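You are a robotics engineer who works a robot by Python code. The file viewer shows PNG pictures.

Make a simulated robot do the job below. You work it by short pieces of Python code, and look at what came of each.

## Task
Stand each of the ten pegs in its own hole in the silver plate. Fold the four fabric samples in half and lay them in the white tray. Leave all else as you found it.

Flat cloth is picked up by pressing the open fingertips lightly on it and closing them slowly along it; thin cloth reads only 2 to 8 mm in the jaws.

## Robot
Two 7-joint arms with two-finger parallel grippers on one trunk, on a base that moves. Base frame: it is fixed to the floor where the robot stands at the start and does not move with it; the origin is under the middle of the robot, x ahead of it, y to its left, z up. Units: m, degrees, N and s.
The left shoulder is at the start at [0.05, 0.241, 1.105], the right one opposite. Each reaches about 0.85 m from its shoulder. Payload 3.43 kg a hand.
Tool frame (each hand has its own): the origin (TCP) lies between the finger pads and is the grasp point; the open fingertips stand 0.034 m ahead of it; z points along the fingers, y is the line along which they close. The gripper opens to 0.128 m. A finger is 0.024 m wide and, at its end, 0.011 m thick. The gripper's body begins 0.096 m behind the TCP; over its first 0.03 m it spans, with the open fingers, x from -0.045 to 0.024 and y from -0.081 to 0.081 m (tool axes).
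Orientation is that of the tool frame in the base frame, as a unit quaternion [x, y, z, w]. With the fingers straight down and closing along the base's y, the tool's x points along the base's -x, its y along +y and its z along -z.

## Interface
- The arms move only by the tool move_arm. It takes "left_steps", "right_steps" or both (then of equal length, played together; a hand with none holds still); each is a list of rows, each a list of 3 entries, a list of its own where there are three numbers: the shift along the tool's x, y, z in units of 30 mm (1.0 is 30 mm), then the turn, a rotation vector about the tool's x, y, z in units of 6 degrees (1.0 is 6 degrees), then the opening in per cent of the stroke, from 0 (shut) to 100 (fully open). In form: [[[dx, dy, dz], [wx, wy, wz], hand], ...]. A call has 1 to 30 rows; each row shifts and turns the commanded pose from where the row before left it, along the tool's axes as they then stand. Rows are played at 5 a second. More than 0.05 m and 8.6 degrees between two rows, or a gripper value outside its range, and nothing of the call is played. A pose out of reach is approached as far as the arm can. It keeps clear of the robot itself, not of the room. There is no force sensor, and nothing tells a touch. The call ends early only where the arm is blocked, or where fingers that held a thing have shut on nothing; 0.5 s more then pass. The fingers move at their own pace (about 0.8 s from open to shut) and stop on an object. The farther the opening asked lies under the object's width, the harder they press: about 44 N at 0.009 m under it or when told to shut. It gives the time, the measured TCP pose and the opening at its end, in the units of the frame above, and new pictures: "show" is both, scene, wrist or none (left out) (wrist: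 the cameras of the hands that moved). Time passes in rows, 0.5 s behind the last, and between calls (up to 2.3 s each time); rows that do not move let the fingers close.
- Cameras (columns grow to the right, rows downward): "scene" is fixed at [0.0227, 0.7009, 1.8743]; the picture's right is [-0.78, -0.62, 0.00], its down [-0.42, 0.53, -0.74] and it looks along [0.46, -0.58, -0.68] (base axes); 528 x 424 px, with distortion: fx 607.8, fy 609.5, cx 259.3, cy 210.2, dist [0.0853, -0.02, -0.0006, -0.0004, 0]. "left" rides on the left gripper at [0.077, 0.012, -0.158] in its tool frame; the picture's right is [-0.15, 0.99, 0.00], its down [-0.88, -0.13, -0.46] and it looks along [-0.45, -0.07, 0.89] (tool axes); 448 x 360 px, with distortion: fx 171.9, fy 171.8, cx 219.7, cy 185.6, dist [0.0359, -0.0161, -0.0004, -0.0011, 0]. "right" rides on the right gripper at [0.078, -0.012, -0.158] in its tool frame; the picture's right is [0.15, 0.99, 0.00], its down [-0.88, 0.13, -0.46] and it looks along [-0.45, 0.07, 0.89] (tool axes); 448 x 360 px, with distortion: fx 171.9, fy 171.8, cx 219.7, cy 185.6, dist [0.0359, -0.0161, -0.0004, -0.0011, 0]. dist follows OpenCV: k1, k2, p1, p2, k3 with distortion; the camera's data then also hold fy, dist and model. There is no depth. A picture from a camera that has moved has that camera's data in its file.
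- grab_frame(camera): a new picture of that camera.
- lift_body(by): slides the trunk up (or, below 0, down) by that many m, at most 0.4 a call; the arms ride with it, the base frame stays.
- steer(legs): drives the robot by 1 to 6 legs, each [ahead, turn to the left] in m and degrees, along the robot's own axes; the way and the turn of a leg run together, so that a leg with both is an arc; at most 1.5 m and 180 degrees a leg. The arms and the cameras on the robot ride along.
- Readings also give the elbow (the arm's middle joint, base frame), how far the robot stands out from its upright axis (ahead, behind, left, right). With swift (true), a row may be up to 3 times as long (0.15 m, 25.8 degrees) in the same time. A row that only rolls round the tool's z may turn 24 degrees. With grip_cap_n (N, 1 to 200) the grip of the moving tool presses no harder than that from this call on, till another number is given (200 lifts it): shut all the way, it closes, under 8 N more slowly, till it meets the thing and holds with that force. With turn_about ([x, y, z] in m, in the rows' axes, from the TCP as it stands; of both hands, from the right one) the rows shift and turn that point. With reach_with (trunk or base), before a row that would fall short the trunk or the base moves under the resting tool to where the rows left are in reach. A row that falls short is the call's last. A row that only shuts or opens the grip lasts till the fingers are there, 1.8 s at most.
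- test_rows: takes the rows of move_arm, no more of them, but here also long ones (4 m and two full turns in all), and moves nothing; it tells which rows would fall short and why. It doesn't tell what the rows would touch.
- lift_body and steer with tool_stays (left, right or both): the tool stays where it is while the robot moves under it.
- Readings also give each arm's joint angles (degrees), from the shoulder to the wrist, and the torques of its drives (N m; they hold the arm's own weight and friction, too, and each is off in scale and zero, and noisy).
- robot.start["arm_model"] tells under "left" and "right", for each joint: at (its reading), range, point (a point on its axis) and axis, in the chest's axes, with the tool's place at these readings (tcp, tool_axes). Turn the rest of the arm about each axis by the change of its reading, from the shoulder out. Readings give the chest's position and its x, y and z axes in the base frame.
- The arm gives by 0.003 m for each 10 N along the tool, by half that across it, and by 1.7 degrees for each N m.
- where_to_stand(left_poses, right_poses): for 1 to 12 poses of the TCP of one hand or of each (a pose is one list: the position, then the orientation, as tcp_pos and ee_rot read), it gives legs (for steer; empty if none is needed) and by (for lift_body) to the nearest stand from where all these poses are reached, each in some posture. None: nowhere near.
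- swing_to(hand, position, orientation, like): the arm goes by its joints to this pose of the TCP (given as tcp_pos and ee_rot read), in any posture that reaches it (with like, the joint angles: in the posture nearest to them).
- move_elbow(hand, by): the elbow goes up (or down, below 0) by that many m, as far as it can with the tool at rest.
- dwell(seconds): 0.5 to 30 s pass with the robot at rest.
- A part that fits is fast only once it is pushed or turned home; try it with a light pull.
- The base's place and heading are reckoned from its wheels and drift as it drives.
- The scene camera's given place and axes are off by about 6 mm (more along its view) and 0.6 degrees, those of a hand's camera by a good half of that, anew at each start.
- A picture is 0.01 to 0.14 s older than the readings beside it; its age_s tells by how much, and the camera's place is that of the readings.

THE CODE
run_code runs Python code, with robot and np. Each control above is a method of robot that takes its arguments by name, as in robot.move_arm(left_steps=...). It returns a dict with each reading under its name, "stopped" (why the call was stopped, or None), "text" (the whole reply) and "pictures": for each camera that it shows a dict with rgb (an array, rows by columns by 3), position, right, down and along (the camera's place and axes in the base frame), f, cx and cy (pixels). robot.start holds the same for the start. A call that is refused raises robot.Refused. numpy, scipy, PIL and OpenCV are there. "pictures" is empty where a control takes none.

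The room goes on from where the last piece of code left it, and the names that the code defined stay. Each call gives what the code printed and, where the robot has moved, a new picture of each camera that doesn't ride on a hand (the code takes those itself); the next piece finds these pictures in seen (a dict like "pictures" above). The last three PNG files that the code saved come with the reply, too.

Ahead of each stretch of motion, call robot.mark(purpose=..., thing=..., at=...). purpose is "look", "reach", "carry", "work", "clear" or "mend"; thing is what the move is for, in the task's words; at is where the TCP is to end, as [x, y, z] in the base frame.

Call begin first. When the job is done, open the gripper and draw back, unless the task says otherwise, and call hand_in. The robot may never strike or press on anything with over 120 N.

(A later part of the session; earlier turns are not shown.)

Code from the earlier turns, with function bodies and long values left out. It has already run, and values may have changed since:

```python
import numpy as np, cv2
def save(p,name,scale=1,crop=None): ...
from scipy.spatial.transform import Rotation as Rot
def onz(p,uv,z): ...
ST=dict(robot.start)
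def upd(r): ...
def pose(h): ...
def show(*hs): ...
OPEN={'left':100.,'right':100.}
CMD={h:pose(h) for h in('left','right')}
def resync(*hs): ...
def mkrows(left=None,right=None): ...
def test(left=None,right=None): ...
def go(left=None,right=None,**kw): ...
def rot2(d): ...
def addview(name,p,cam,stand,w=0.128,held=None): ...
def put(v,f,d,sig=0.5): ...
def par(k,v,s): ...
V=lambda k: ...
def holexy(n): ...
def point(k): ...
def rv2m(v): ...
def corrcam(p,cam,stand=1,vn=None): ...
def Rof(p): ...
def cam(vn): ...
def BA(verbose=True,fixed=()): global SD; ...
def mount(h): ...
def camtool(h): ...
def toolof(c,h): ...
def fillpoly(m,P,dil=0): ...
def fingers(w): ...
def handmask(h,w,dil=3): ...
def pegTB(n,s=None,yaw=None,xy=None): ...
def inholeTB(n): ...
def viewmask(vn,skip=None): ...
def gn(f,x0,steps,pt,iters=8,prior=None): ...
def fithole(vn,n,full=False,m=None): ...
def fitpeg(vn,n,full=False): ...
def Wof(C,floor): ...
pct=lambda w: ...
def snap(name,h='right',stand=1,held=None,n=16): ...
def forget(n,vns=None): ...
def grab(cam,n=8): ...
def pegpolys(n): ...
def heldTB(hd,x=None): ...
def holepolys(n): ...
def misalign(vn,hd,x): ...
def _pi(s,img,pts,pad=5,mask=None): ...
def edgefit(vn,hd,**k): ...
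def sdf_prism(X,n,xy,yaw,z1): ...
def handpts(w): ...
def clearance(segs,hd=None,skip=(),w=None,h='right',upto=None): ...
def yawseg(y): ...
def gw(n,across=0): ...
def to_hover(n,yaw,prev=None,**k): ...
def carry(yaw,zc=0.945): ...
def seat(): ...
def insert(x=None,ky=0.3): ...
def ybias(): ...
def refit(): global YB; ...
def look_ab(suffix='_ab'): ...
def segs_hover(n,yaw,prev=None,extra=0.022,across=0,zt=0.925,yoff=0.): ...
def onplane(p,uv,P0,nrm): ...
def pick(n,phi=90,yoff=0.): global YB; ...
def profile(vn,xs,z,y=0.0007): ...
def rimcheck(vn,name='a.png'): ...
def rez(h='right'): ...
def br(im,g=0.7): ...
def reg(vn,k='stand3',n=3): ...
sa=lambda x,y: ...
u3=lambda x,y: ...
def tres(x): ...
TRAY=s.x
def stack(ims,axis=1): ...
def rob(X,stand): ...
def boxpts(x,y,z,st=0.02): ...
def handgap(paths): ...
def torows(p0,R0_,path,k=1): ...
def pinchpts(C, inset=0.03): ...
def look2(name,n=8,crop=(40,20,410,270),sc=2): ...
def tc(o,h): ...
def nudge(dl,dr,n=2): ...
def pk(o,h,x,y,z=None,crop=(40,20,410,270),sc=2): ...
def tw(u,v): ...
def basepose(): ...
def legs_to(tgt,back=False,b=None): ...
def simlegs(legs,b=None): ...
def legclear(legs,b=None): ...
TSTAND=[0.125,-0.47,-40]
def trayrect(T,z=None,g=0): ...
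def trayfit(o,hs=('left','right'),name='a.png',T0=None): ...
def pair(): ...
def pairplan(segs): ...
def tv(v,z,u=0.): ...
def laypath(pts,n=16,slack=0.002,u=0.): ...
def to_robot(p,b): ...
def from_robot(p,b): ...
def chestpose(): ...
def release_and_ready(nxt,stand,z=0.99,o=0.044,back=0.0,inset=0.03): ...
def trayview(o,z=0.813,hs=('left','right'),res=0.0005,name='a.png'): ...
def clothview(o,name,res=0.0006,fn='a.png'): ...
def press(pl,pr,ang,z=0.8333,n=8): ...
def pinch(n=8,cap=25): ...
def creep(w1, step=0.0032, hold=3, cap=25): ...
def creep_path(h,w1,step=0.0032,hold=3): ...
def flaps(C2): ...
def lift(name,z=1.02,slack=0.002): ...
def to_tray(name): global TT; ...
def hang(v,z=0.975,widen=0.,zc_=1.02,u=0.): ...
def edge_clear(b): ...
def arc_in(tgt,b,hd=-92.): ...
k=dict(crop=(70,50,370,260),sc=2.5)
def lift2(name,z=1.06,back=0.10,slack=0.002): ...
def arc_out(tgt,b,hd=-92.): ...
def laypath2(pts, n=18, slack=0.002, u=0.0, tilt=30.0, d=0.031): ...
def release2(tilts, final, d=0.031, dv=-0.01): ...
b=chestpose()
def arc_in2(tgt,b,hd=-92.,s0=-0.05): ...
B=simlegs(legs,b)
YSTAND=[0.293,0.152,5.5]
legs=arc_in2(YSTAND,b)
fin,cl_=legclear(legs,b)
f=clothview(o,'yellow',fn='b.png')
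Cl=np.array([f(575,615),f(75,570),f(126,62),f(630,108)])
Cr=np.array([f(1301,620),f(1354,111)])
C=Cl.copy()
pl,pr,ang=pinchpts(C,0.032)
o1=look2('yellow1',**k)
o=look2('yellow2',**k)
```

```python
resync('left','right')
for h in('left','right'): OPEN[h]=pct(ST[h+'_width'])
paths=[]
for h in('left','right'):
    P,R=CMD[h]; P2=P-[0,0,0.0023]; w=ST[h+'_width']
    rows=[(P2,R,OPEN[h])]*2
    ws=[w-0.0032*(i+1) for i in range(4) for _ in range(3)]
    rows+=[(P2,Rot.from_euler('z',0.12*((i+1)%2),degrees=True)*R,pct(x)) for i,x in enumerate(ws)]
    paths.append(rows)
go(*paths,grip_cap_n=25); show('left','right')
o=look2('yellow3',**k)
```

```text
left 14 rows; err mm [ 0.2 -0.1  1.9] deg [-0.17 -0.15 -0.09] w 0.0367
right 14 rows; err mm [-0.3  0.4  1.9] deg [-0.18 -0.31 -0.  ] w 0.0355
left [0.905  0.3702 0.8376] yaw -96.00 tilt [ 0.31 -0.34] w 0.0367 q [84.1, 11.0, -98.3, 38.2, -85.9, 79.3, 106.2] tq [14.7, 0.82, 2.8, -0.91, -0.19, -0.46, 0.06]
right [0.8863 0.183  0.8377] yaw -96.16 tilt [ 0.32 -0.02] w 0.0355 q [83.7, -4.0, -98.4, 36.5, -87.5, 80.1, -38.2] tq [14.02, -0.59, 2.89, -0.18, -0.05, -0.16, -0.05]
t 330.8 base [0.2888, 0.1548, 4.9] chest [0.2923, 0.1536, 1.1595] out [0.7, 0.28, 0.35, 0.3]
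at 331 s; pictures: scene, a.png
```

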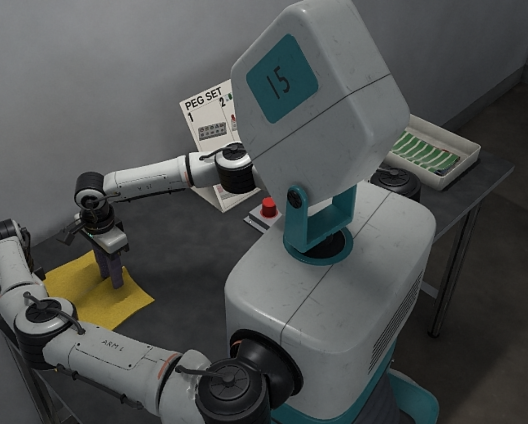

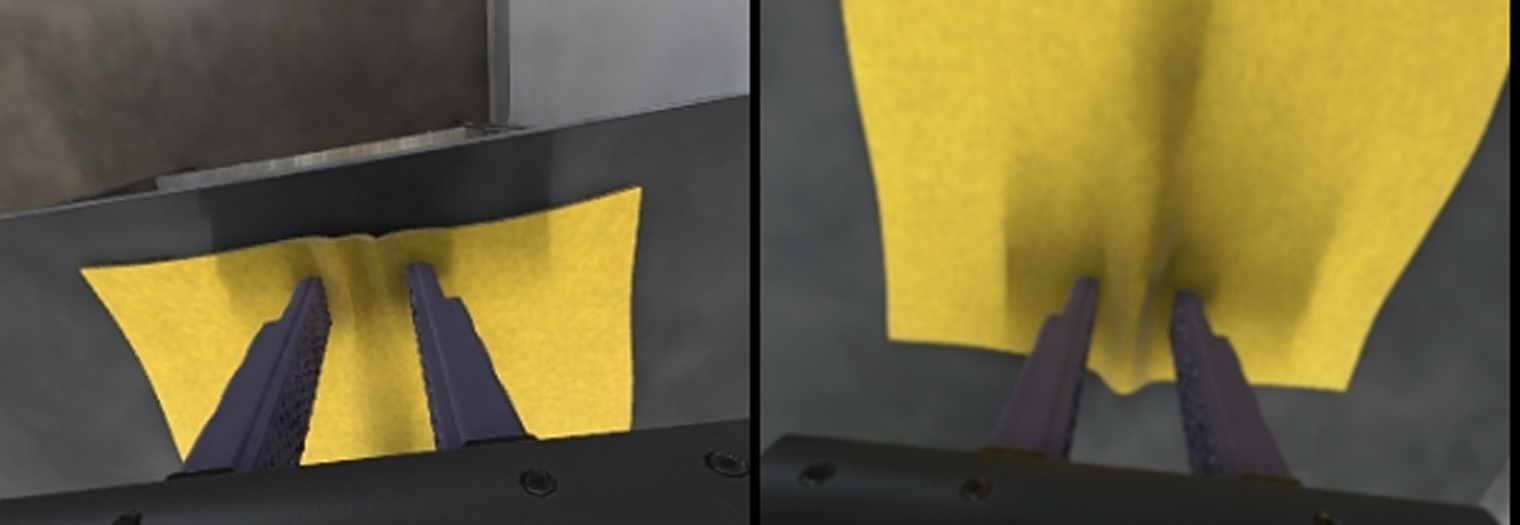

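```python
a_=creep_path('left',0,step=.0036,hold=2); b_=creep_path('right',0,step=.0036,hold=2)
n=max(len(a_),len(b_)); a_+=[a_[-1]]*(n-len(a_)); b_+=[b_[-1]]*(n-len(b_))
go(a_,b_,grip_cap_n=25); show('left','right')
o=look2('yellow4',**k)
```

```text
left 16 rows; err mm [ 0.6 -0.4  1.8] deg [-0.18 -0.32  0.  ] w 0.007
right 16 rows; err mm [0.3 0.6 1.8] deg [ 0.3  -0.5   0.16] w 0.0051
left [0.9054 0.3699 0.8375] yaw -95.92 tilt [ 0.47 -0.35] w 0.007 q [84.1, 11.2, -98.3, 38.5, -86.0, 79.1, 106.4] tq [12.97, 0.2, 2.38, -0.53, -0.1, 0.11, 0.02]
right [0.8869 0.1832 0.8376] yaw -96.00 tilt [0.51 0.46] w 0.0051 q [83.7, -3.5, -98.3, 37.2, -87.5, 79.7, -38.1] tq [13.1, -0.16, 2.34, -0.44, 0.08, 0.3, -0.08]
t 334.6 base [0.2889, 0.1548, 4.9] chest [0.2925, 0.1534, 1.1595] out [0.7, 0.28, 0.35, 0.3]
at 335 s; pictures: scene, a.png
```

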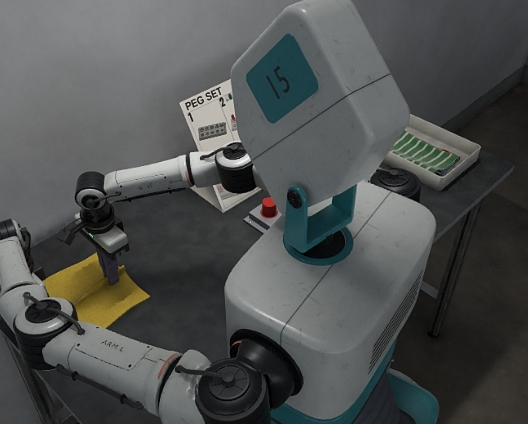

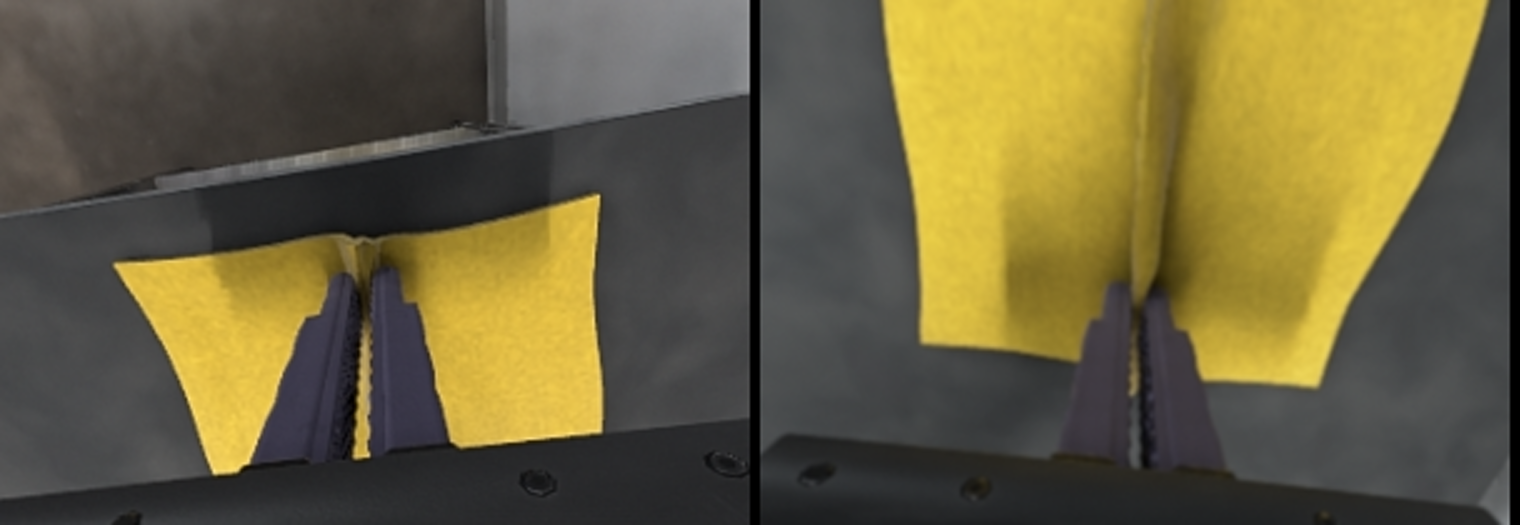

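```python
C2=np.array([pk(o,'right',921,343,**k),pk(o,'left',113,263,**k),pk(o,'left',600,194,**k),pk(o,'right',1319,387,**k)]); flaps(C2)
lift2('yellow',z=1.05,back=0.11)
o=look2('yellow5',crop=(0,0,448,300),sc=1.7)
```

```text
flaps near/far mm: left [106. 102.] right [102. 104.] inset [32. 30.] [-33. -33.]
20 rows; every row is in reach
left 20 rows; err mm [-0.1  0.7 -2.1] deg [-0.17 -0.15  0.08] w 0.007
right 20 rows; err mm [ 0.3  0.  -1.2] deg [ 0.15 -0.17 -0.  ] w 0.0051
left [0.795  0.3604 1.0479] yaw -95.84 tilt [ 0.31 -0.34] w 0.007 q [105.5, 30.7, -91.0, 81.2, -77.7, 98.5, 130.5] tq [14.53, -0.1, 5.67, -1.67, 0.03, 0.03, -0.05]
right [0.7774 0.174  1.0488] yaw -96.16 tilt [0.18 0.31] w 0.0051 q [104.8, 12.3, -88.0, 77.5, -76.9, 97.7, -12.4] tq [14.75, 0.34, 6.24, -1.6, 0.06, 0.17, -0.08]
t 339.0 base [0.2888, 0.1548, 4.9] chest [0.2934, 0.1539, 1.1595] out [0.59, 0.28, 0.44, 0.35]
at 341 s; pictures: scene, a.png
```

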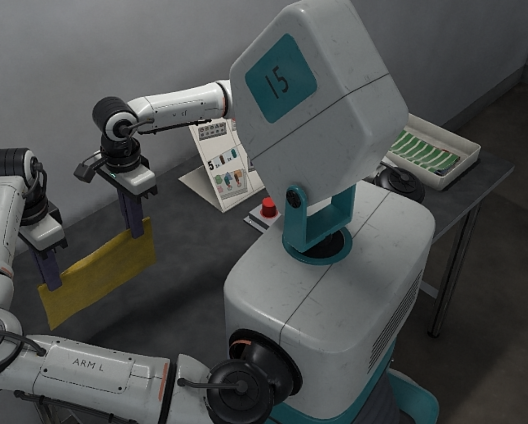

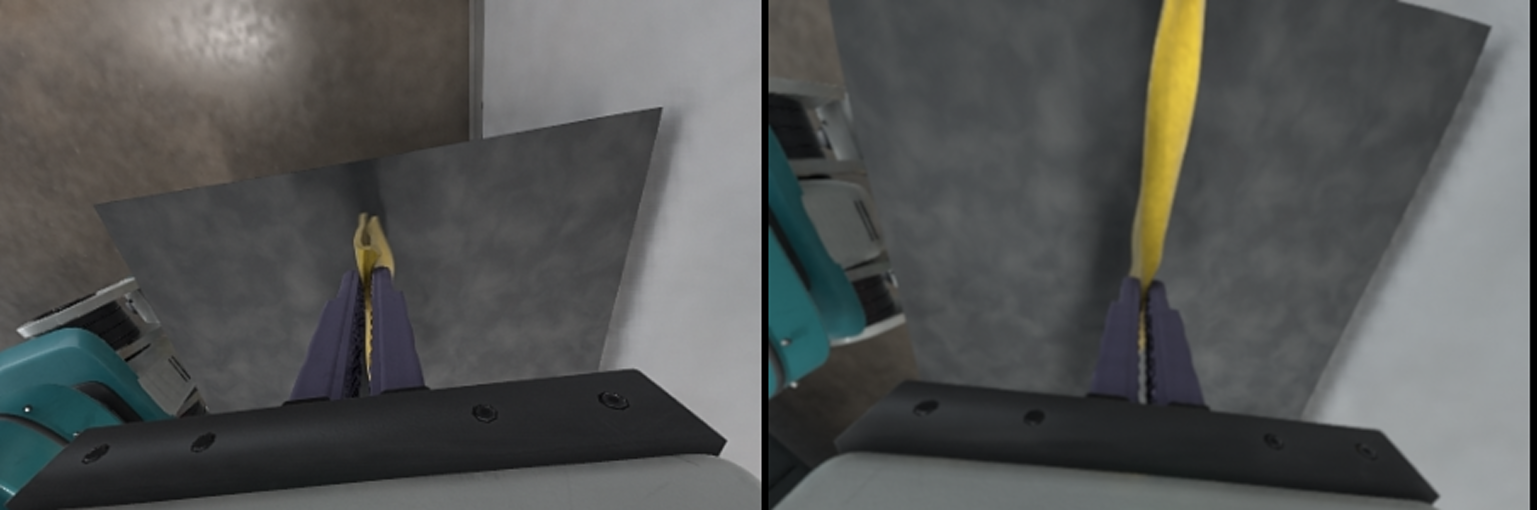

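```python
b=chestpose(); legs=arc_out(TSTAND,b); fin,cl_=legclear(legs,b); print(legs,fin,cl_); assert cl_[0]>0.035 and cl_[1]>0.04
robot.mark(purpose='carry',thing='folded yellow fabric sample to the white tray',at=[float(TRAY[0]),float(TRAY[1]),0.86])
upd(robot.steer(legs=legs)); resync('left','right'); show('left','right')
o=look2('yellow_tray0',crop=(0,0,448,300),sc=1.7); TT=trayfit(o)
trayview(o,z=0.824,hs=('left','right'),name='b.png')
```

```text
[[-0.2211, -97.0], [0.759, 0], [0, 52.0]] [  0.125  -0.47  -39.986] [0.042 0.048]
left [ 0.6122 -0.6922  1.0483] yaw -141.93 tilt [ 0.15 -0.43] w 0.0066 q [105.6, 30.5, -91.0, 81.2, -77.9, 98.5, 130.7] tq [13.96, 0.5, 5.36, -1.09, -0.19, 0.08, 0.06]
right [ 0.4658 -0.8076  1.0479] yaw -142.44 tilt [-0.15  0.07] w 0.0051 q [104.7, 11.9, -88.1, 77.1, -76.8, 98.0, -12.3] tq [14.37, 0.21, 6.01, -1.38, 0.0, 0.22, -0.14]
t 352.1 base [0.1136, -0.4742, -41.3] chest [0.1159, -0.4733, 1.1595] out [0.59, 0.28, 0.44, 0.35]
tray in told frame [ 0.5882 -0.7006 -5.8679  0.3168  0.1988  0.8517] shift mm [-2.9  1. ] n {'F': 0, 'N': 22, 'L': 19, 'R': 20} mad 0.45
at 353 s; pictures: scene, a.png, b.png
```

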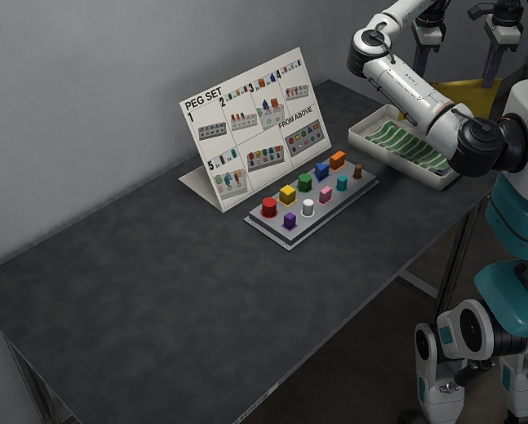

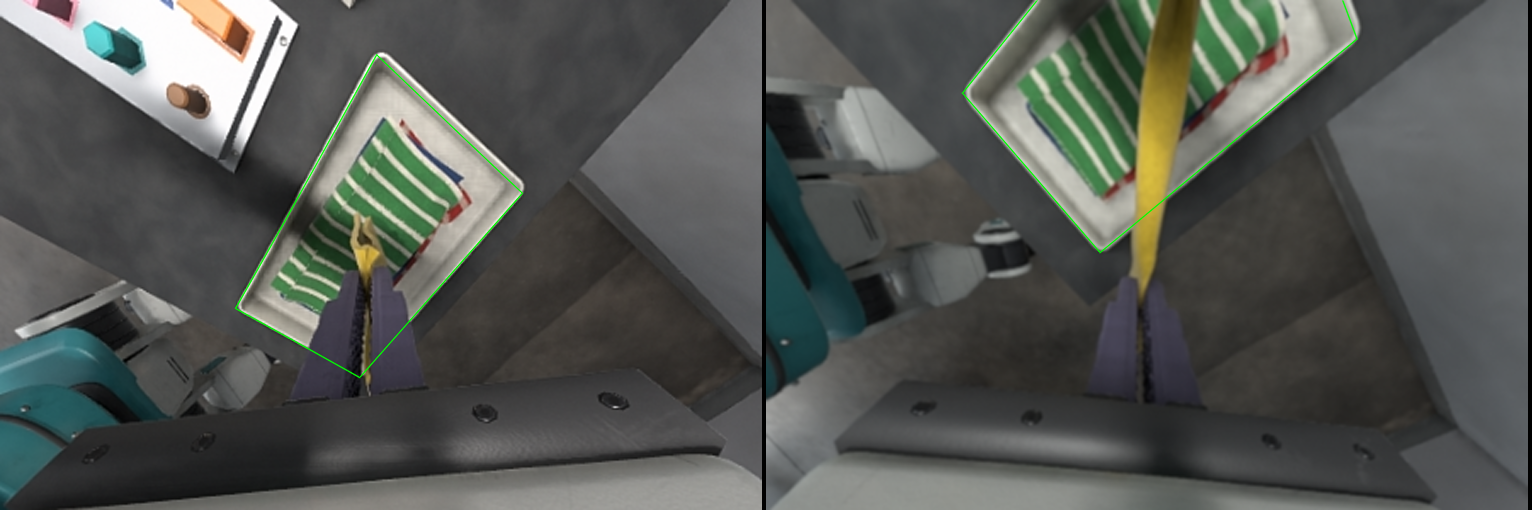

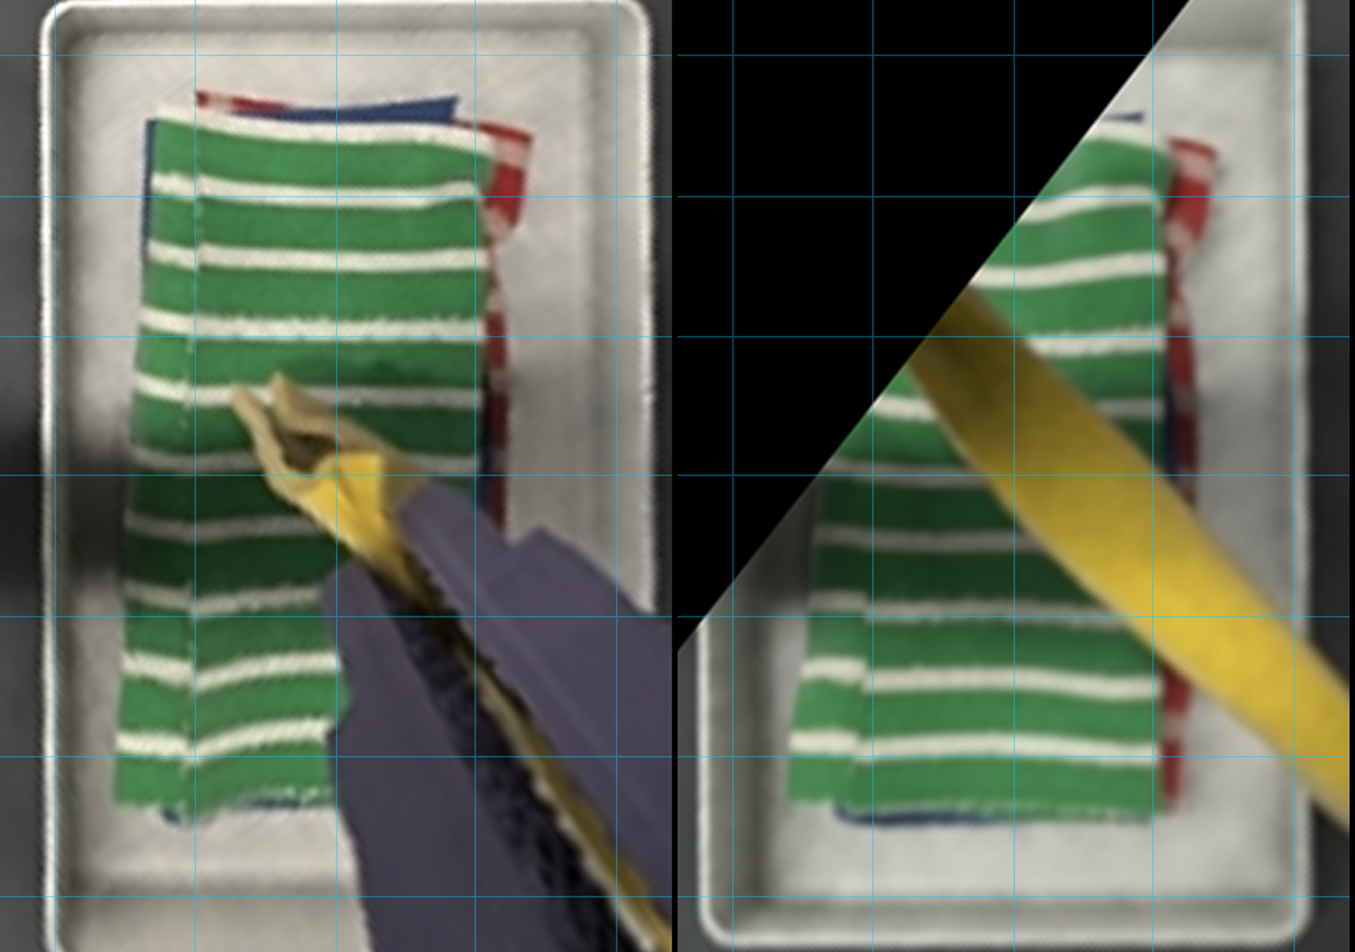

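```python
robot.mark(purpose='carry',thing='folded yellow fabric sample into the white tray',at=[float(x) for x in tv(0.07,0.87,0.002)])
hang(-0.044,z=0.976,widen=0.002,zc_=1.025,u=0.002)
o=look2('yellow_tray1',crop=(0,0,448,300),sc=1.7)
save(o['scene']['rgb'][40:210,330:500],'b.png',5)
```

```text
16 rows; every row is in reach
left 16 rows; err mm [-0.4 -0.1 -0.5] deg [-0.05 -0.4   0.09] w 0.0066
right 16 rows; err mm [ 0.7  0.1 -0.4] deg [-0.04 -0.06  0.48] w 0.0051
left [ 0.679  -0.7543  0.9757] yaw 174.04 tilt [ 0.2  -0.47] w 0.0066 q [96.4, 17.2, -92.3, 52.0, -85.0, 92.9, 70.0] tq [17.35, 0.55, 4.21, -1.47, -0.48, -0.32, -0.2]
right [ 0.4927 -0.7348  0.9754] yaw 173.93 tilt [0.01 0.11] w 0.0051 q [100.5, 2.2, -94.3, 76.9, -78.7, 88.6, 39.2] tq [14.54, 1.35, 6.08, -0.68, 0.31, 0.35, 0.05]
t 356.8 base [0.1136, -0.4742, -41.3] chest [0.1158, -0.4733, 1.1595] out [0.7, 0.28, 0.38, 0.3]
at 357 s; pictures: scene, a.png, b.png
```

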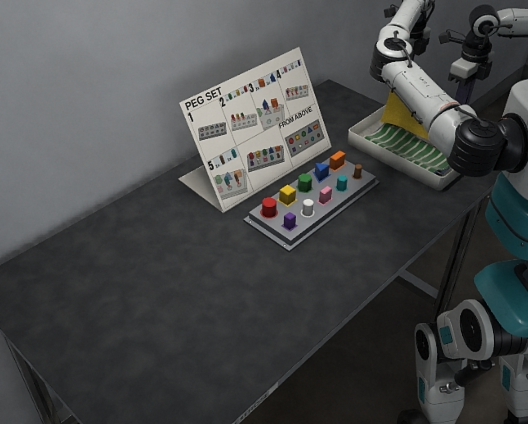

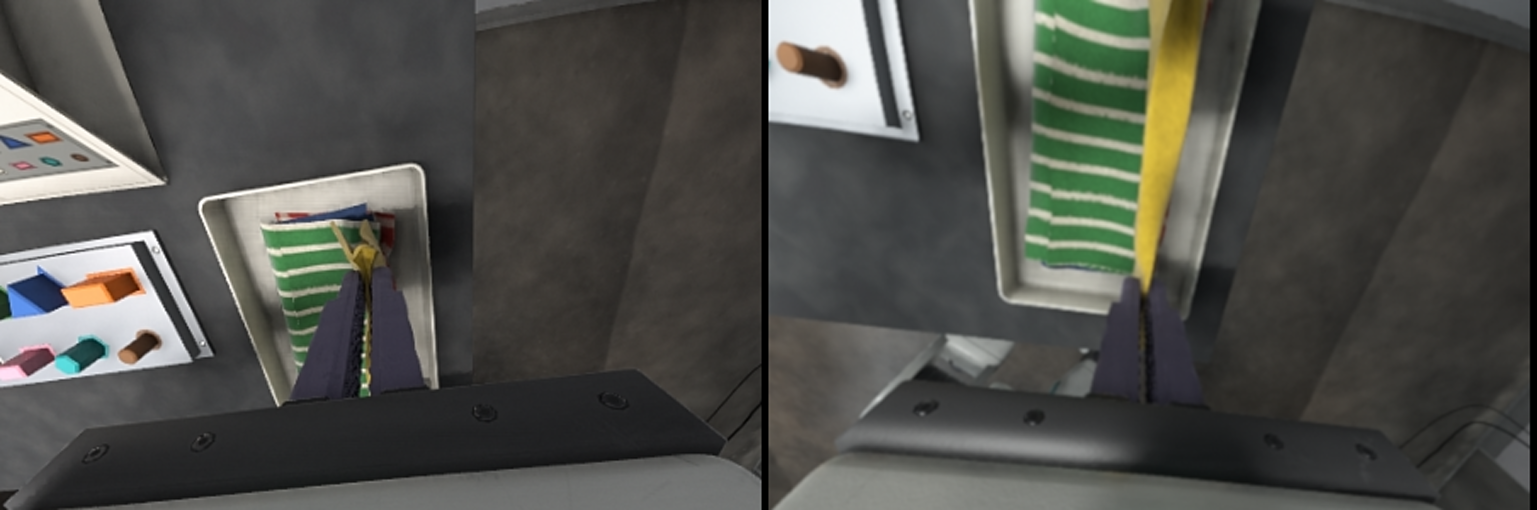

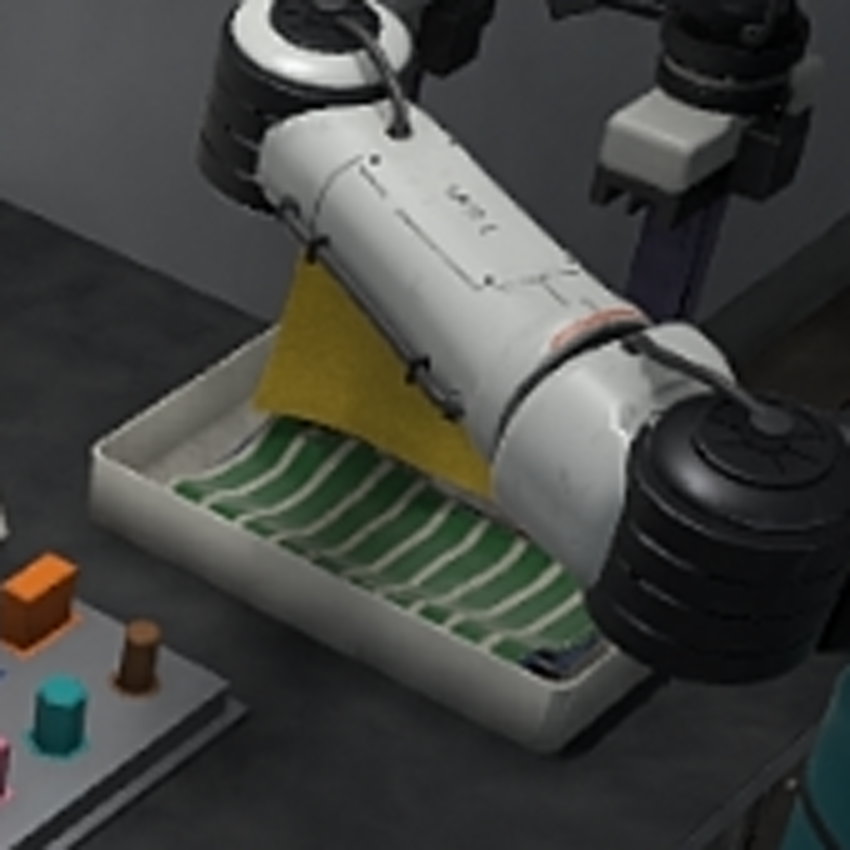

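```python
o=look2('yellow_tray1b',crop=(150,90,290,200),sc=5)
trayview(o,z=0.84,hs=('left','right'),name='b.png')
```

```text
at 357 s; pictures: a.png, b.png
```

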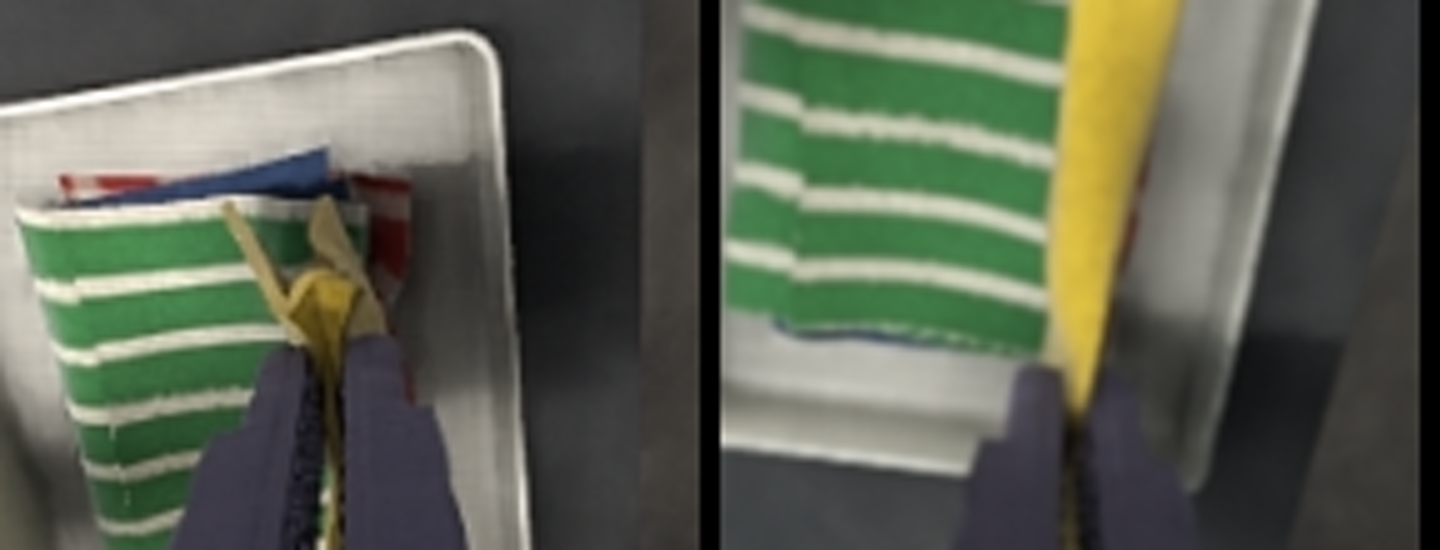

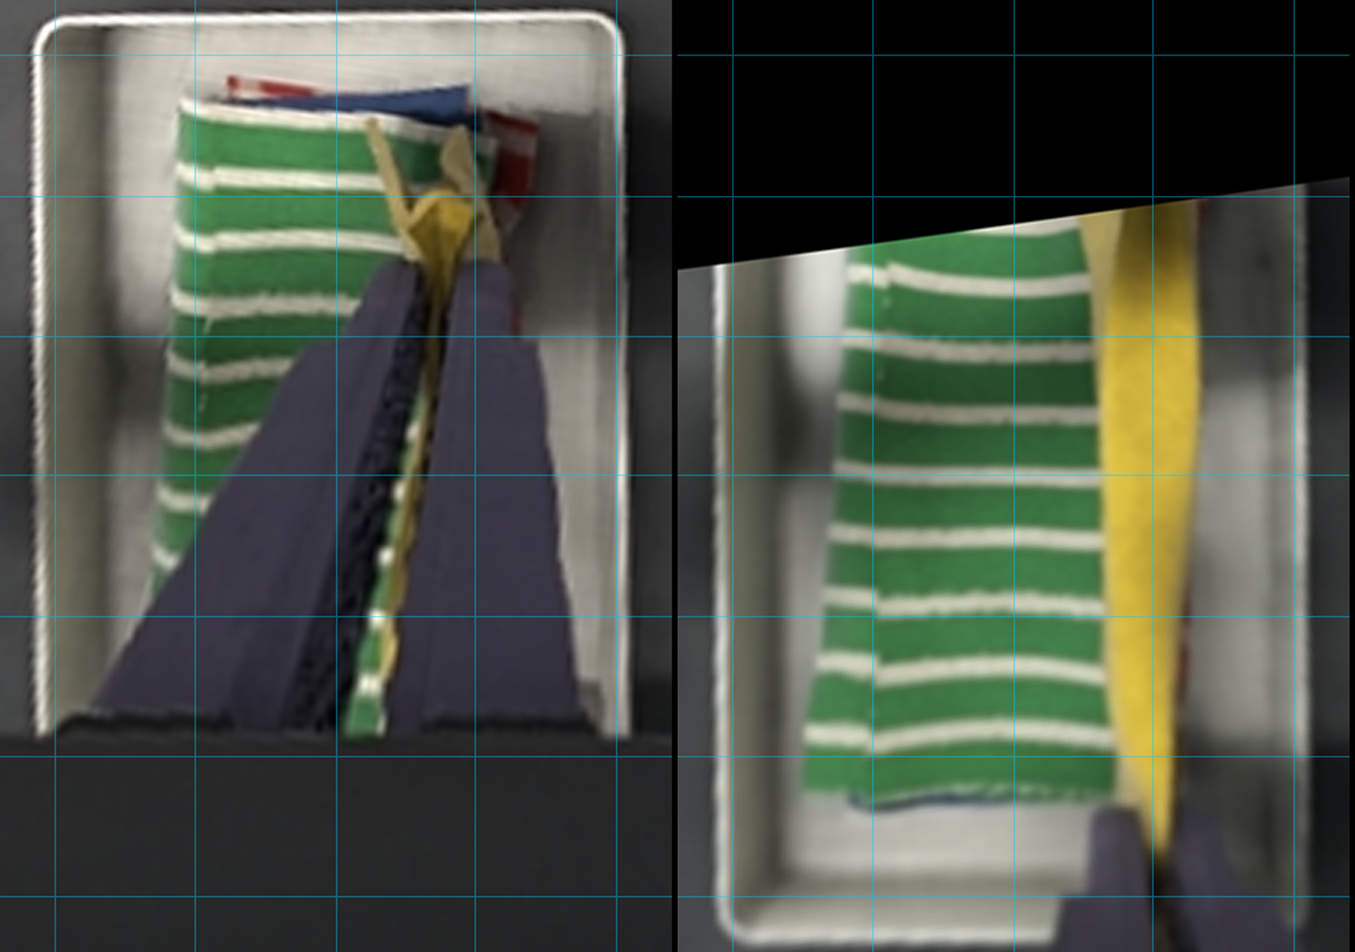

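```python
def tri(obs):
    A=np.zeros((3,3)); bb=np.zeros(3); rays=[]
    for c,uv in obs:
        p0=c['position']; d=onz(c,np.array(uv,float),0.8)-p0; d/=np.linalg.norm(d); M=np.eye(3)-np.outer(d,d); A+=M; bb+=M@p0; rays.append((p0,M))
    X=np.linalg.solve(A,bb); return X,[round(1000*np.linalg.norm(M@(X-p0)),1) for p0,M in rays]
def tl(X): return np.r_[rot2(TT[2]).T@(X[:2]-TT[:2]),X[2]].round(4)
cS=dict(cam('S')); cS['position']=cS['position']+np.r_[(TT-TRAY)[:2],0]
cL=tc(o,'left')
s=grab('scene',12)['rgb']; save(s[90:160,350:440],'a.png',12)
X,r=tri([(cL,(150+225/5-.5,90+203/5-.5)),(cS,(381-.5,121.6-.5))]); print(tl(X),r)
X,r=tri([(cL,(150+15/5-.5,90+200/5-.5)),(cS,(330+172/5-.5,40+485/5-.5))]); print('green free corner',tl(X),r)
print(tl(pose('left')[0]),tl(pose('right')[0]))
```

```text
[ 0.126  -0.0136  0.8431] [np.float64(2.6), np.float64(2.6)]
green free corner [0.1315 0.0592 0.8221] [np.float64(5.1), np.float64(5.1)]
[ 0.0958 -0.0441  0.9757] [-0.0915 -0.0438  0.9754]
at 357 s; pictures: a.png
```

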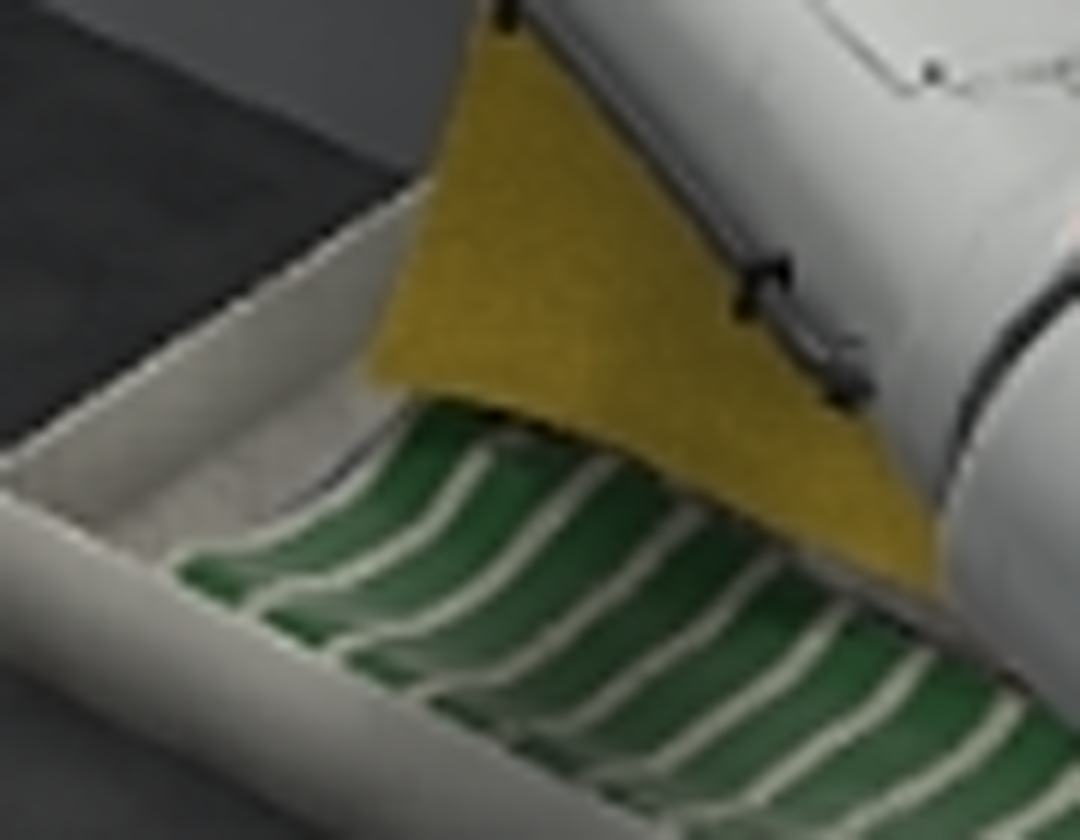

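```python
pp=pairplan([dict(p=tv(-0.067,0.983,0.002),n=4)])
assert test(*pp)['text'].startswith('every'); go(*pp)
o=look2('yellow_tray1c',crop=(150,90,290,200),sc=5)
trayview(o,z=0.847,hs=('left','right'),name='b.png')
```

```text
4 rows; every row is in reach
left 4 rows; err mm [-0.8  0.4 -0.5] deg [-0.05 -0.4   0.09] w 0.0066
right 4 rows; err mm [ 0.3 -0.6  0.4] deg [ 0.08 -0.07  0.37] w 0.0051
at 359 s; pictures: scene, a.png, b.png
```

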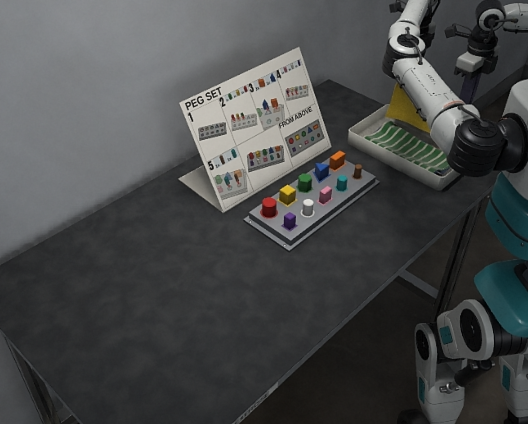

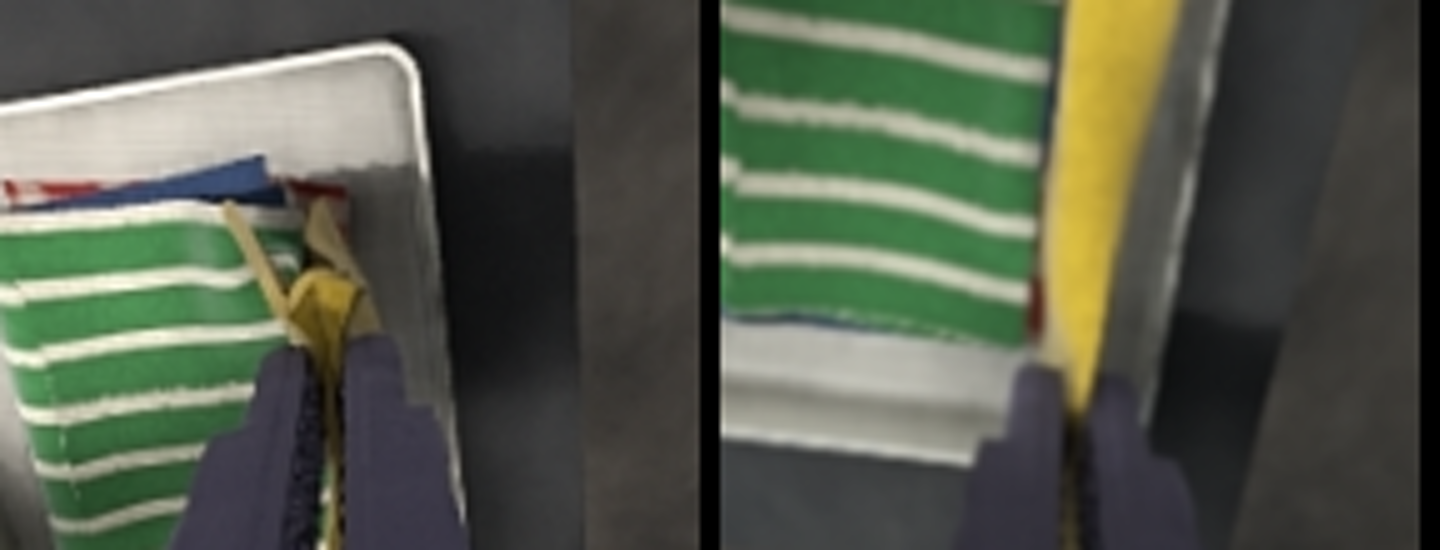

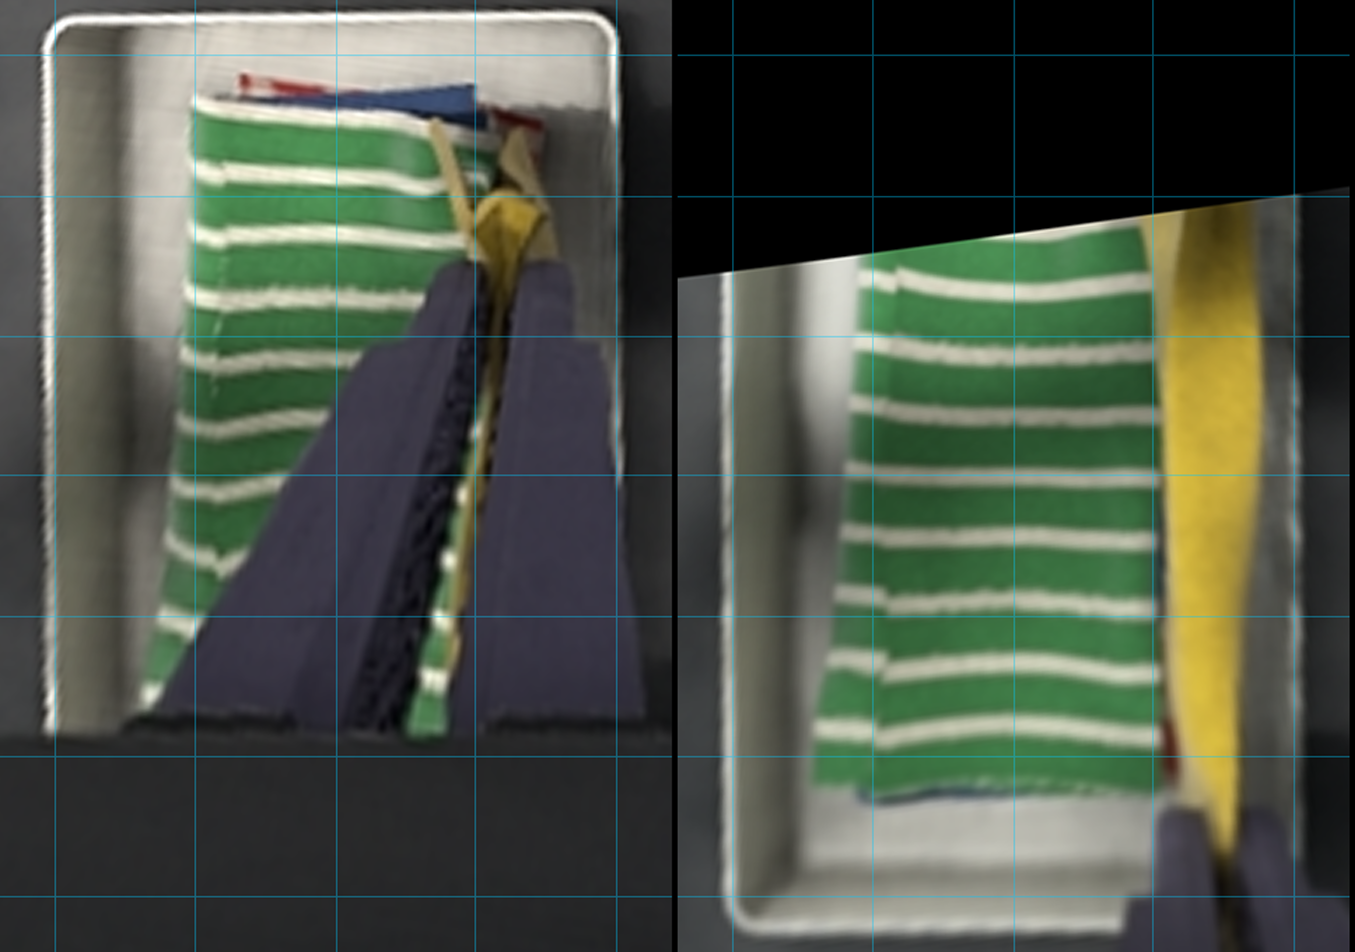

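```python
c,a=pair(); e=np.r_[rot2(a)[:,0],0]
segs=[[dict(p=CMD[h][0]-sg*e*0.002+[0,0,-0.006],n=3)] for h,sg in(('left',1),('right',-1))]
go(*segs)
o=look2('yellow_tray1d',crop=(150,90,290,200),sc=5)
trayview(o,z=0.842,hs=('left','right'),name='b.png')
```

```text
left 3 rows; err mm [ 0.2  0.2 -0.1] deg [ 0.09  0.17 -0.03] w 0.0066
right 3 rows; err mm [-0.1 -0.5 -0.3] deg [-0.03  0.17  0.02] w 0.0051
at 361 s; pictures: scene, a.png, b.png
```

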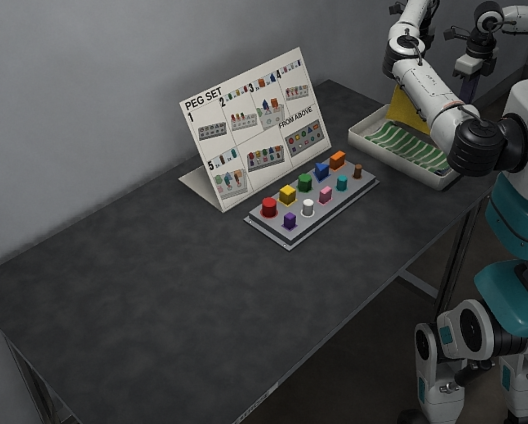

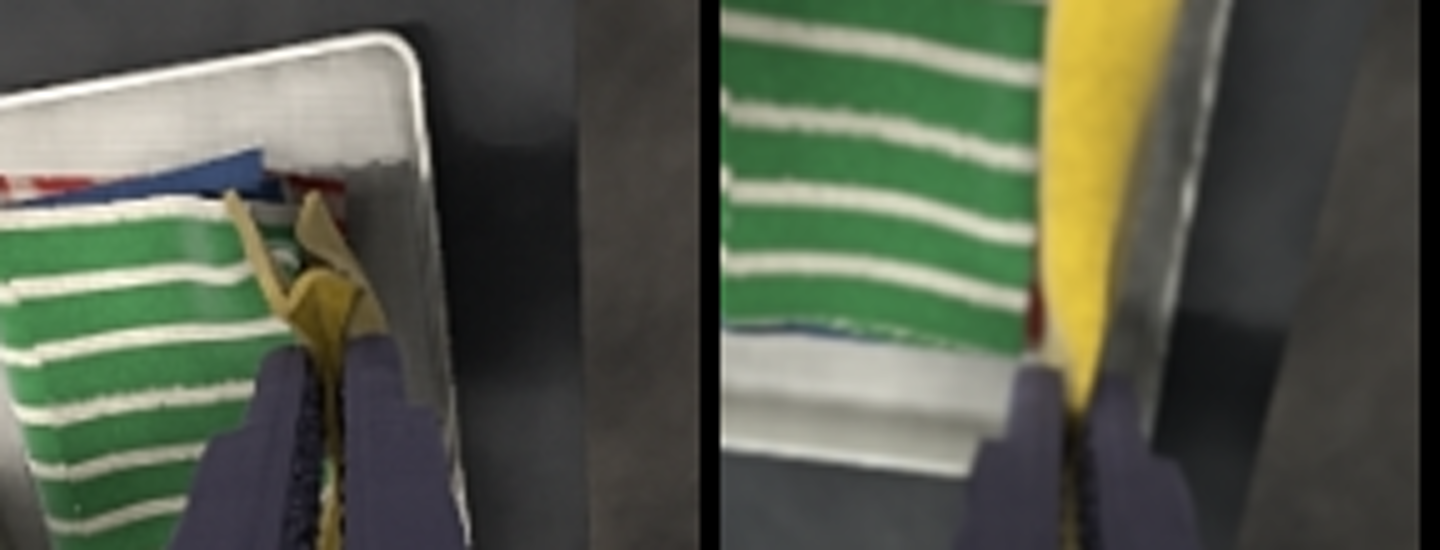

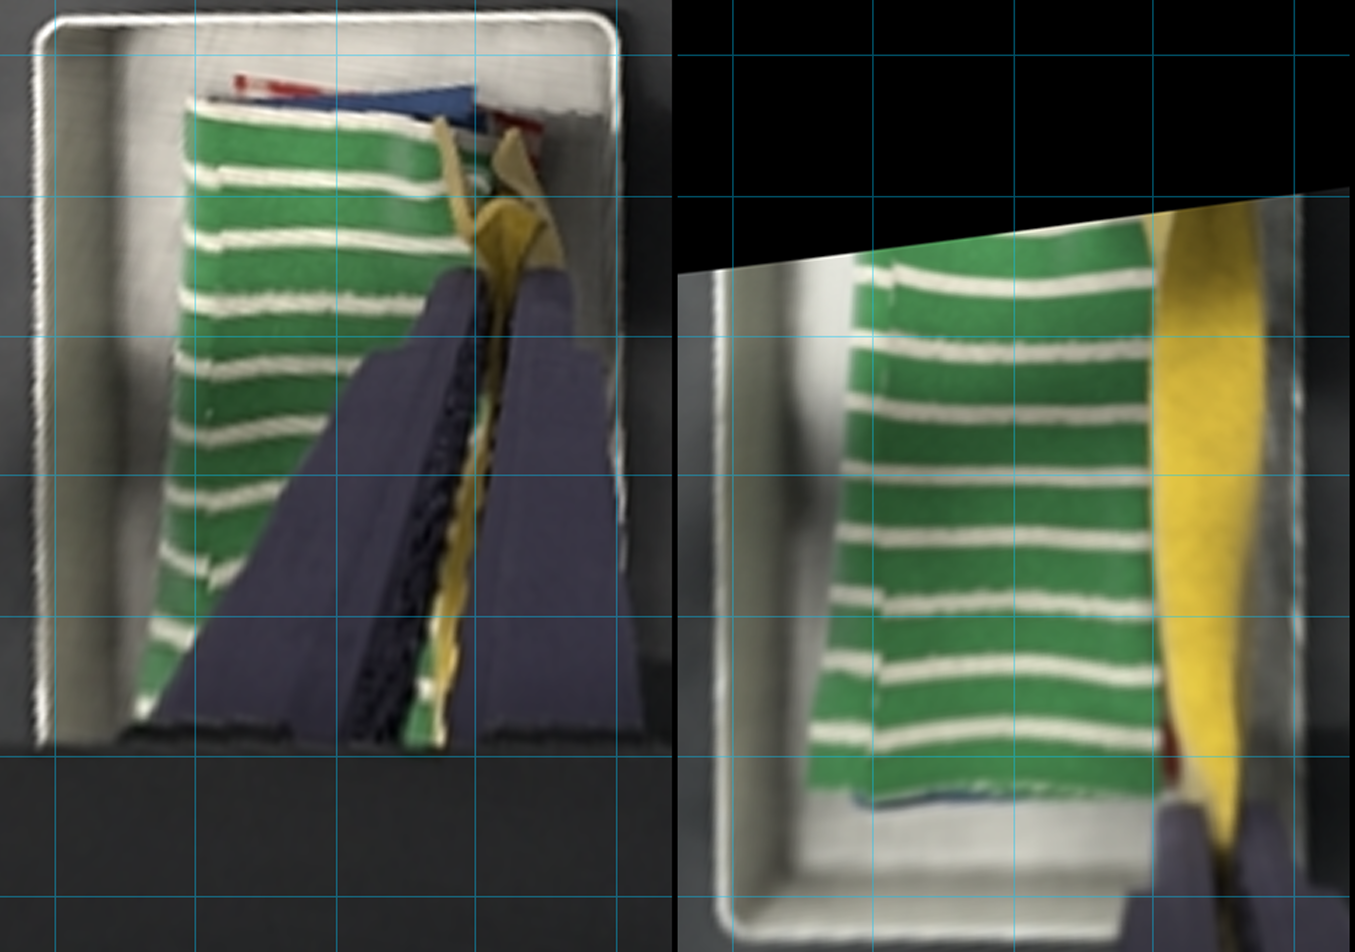

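```python
pts=[(-0.067,.946),(-0.063,.935),(-0.049,.923),(-0.019,.902),(0.018,.873),(0.055,.844)]
pp=laypath2(pts,n=20,u=0.002,tilt=-28,slack=-0.002)
paths,_=mkrows(*pp); print('gap',handgap(paths).min())
assert test(*pp)['text'].startswith('every'); go(*pp); show('left','right')
o=look2('yellow_tray2',crop=(110,60,370,260),sc=2.9)
trayview(o,z=0.83,hs=('left','right'),name='b.png')
```

```text
gap 0.03459366837683031
20 rows; right hand would fall short: row 14, 15, 16, 17, 18, 19 (row 14: the arm would meet the robot's body; short by 0.011 m and 2.0 degrees; no clear posture reaches the last pose from here; it does with the tool turned by [30.0, -3.0, 0.0] degrees about the base axes; with reach_with the robot looks for a place from which the rows are in reach)
Traceback (most recent call last):
  File "code129", line 4, in <module>
    assert test(*pp)['text'].startswith('every'); go(*pp); show('left','right')
           ~~~~~~~~~~~~~~~~~~~~~~~~~~~~^^^^^^^^^
AssertionError
at 361 s; pictures: scene
```

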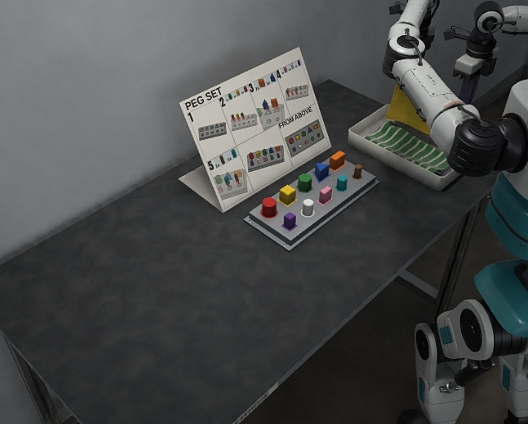

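```python
for tl_,tr_ in((-20,-20),(-15,-15),(-15,-10),(-10,-10),(-25,-10),(-20,-5),(-10,-5),(-20,0)):
    pp=[laypath2(pts,n=20,u=0.002,tilt=tl_,slack=-0.002)[0],laypath2(pts,n=20,u=0.002,tilt=tr_,slack=-0.002)[1]]
    print(tl_,tr_,end=' '); test(*pp)
print(ST['left_elbow'],ST['right_elbow'])
```

```text
-20 -20 20 rows; right hand would fall short: row 15, 16, 17, 18, 19 (row 15: the arm would meet the robot's body; short by 0.007 m and 1.0 degrees; no clear posture reaches the last pose from here; it does with the tool turned by [15.0, -2.0, 0.0] degrees about the base axes; with reach_with the robot looks for a place from which the rows are in reach)
-15 -15 20 rows; right hand would fall short: row 17, 18, 19 (row 17: the arm would meet the robot's body; short by 0.009 m and 1.0 degrees; no clear posture reaches the last pose from here; it does with the tool turned by [15.0, -2.0, 0.0] degrees about the base axes; with reach_with the robot looks for a place from which the rows are in reach)
-15 -10 20 rows; every row is in reach
-10 -10 20 rows; every row is in reach
-25 -10 20 rows; every row is in reach
-20 -5 20 rows; every row is in reach
-10 -5 20 rows; every row is in reach
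-20 0 20 rows; every row is in reach
[0.57, -0.495, 1.192] [0.223, -0.892, 1.214]
at 361 s; pictures: scene
```

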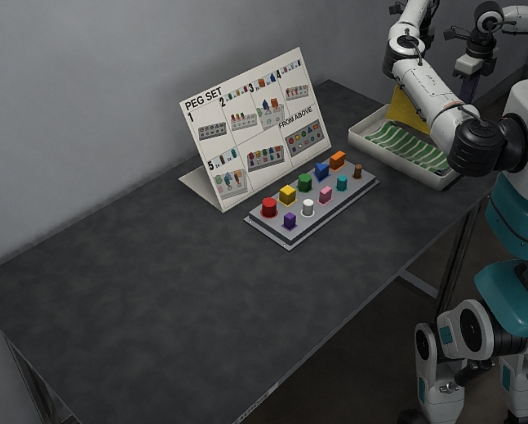

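```python
pts=[(-0.067,.946),(-0.063,.935),(-0.049,.923),(-0.019,.902),(0.018,.873),(0.056,.843)]
pp=[laypath2(pts,n=20,u=0.002,tilt=-20,slack=-0.002)[0],laypath2(pts,n=20,u=0.002,tilt=-7,slack=-0.002)[1]]
assert test(*pp)['text'].startswith('every'); go(*pp); show('left','right')
o=look2('yellow_tray2',crop=(110,60,370,260),sc=2.9)
trayview(o,z=0.83,hs=('left','right'),name='b.png')
```

```text
20 rows; every row is in reach
left 20 rows; err mm [-0.9  0.2 -0. ] deg [ 0.25  0.21 -0.02] w 0.0066
right 20 rows; err mm [-0.5 -0.1 -0.2] deg [ 0.19 -0.15  0.14] w 0.0051
left [ 0.6888 -0.6439  0.8723] yaw 173.89 tilt [ -2.4  -19.65] w 0.0066 q [81.1, 53.5, -89.2, 90.2, -88.3, 64.6, 70.1] tq [12.69, 1.46, 6.11, 0.09, -0.2, -0.65, -0.07]
right [ 0.5031 -0.6319  0.8734] yaw 173.58 tilt [-0.6  -6.61] w 0.0051 q [92.7, -16.4, -103.1, 71.0, -87.2, 83.0, 52.4] tq [12.53, -0.06, 5.51, -0.52, 0.16, 0.33, -0.02]
t 365.1 base [0.1136, -0.4742, -41.3] chest [0.1159, -0.4732, 1.1595] out [0.6, 0.28, 0.54, 0.3]
at 365 s; pictures: scene, a.png, b.png
```

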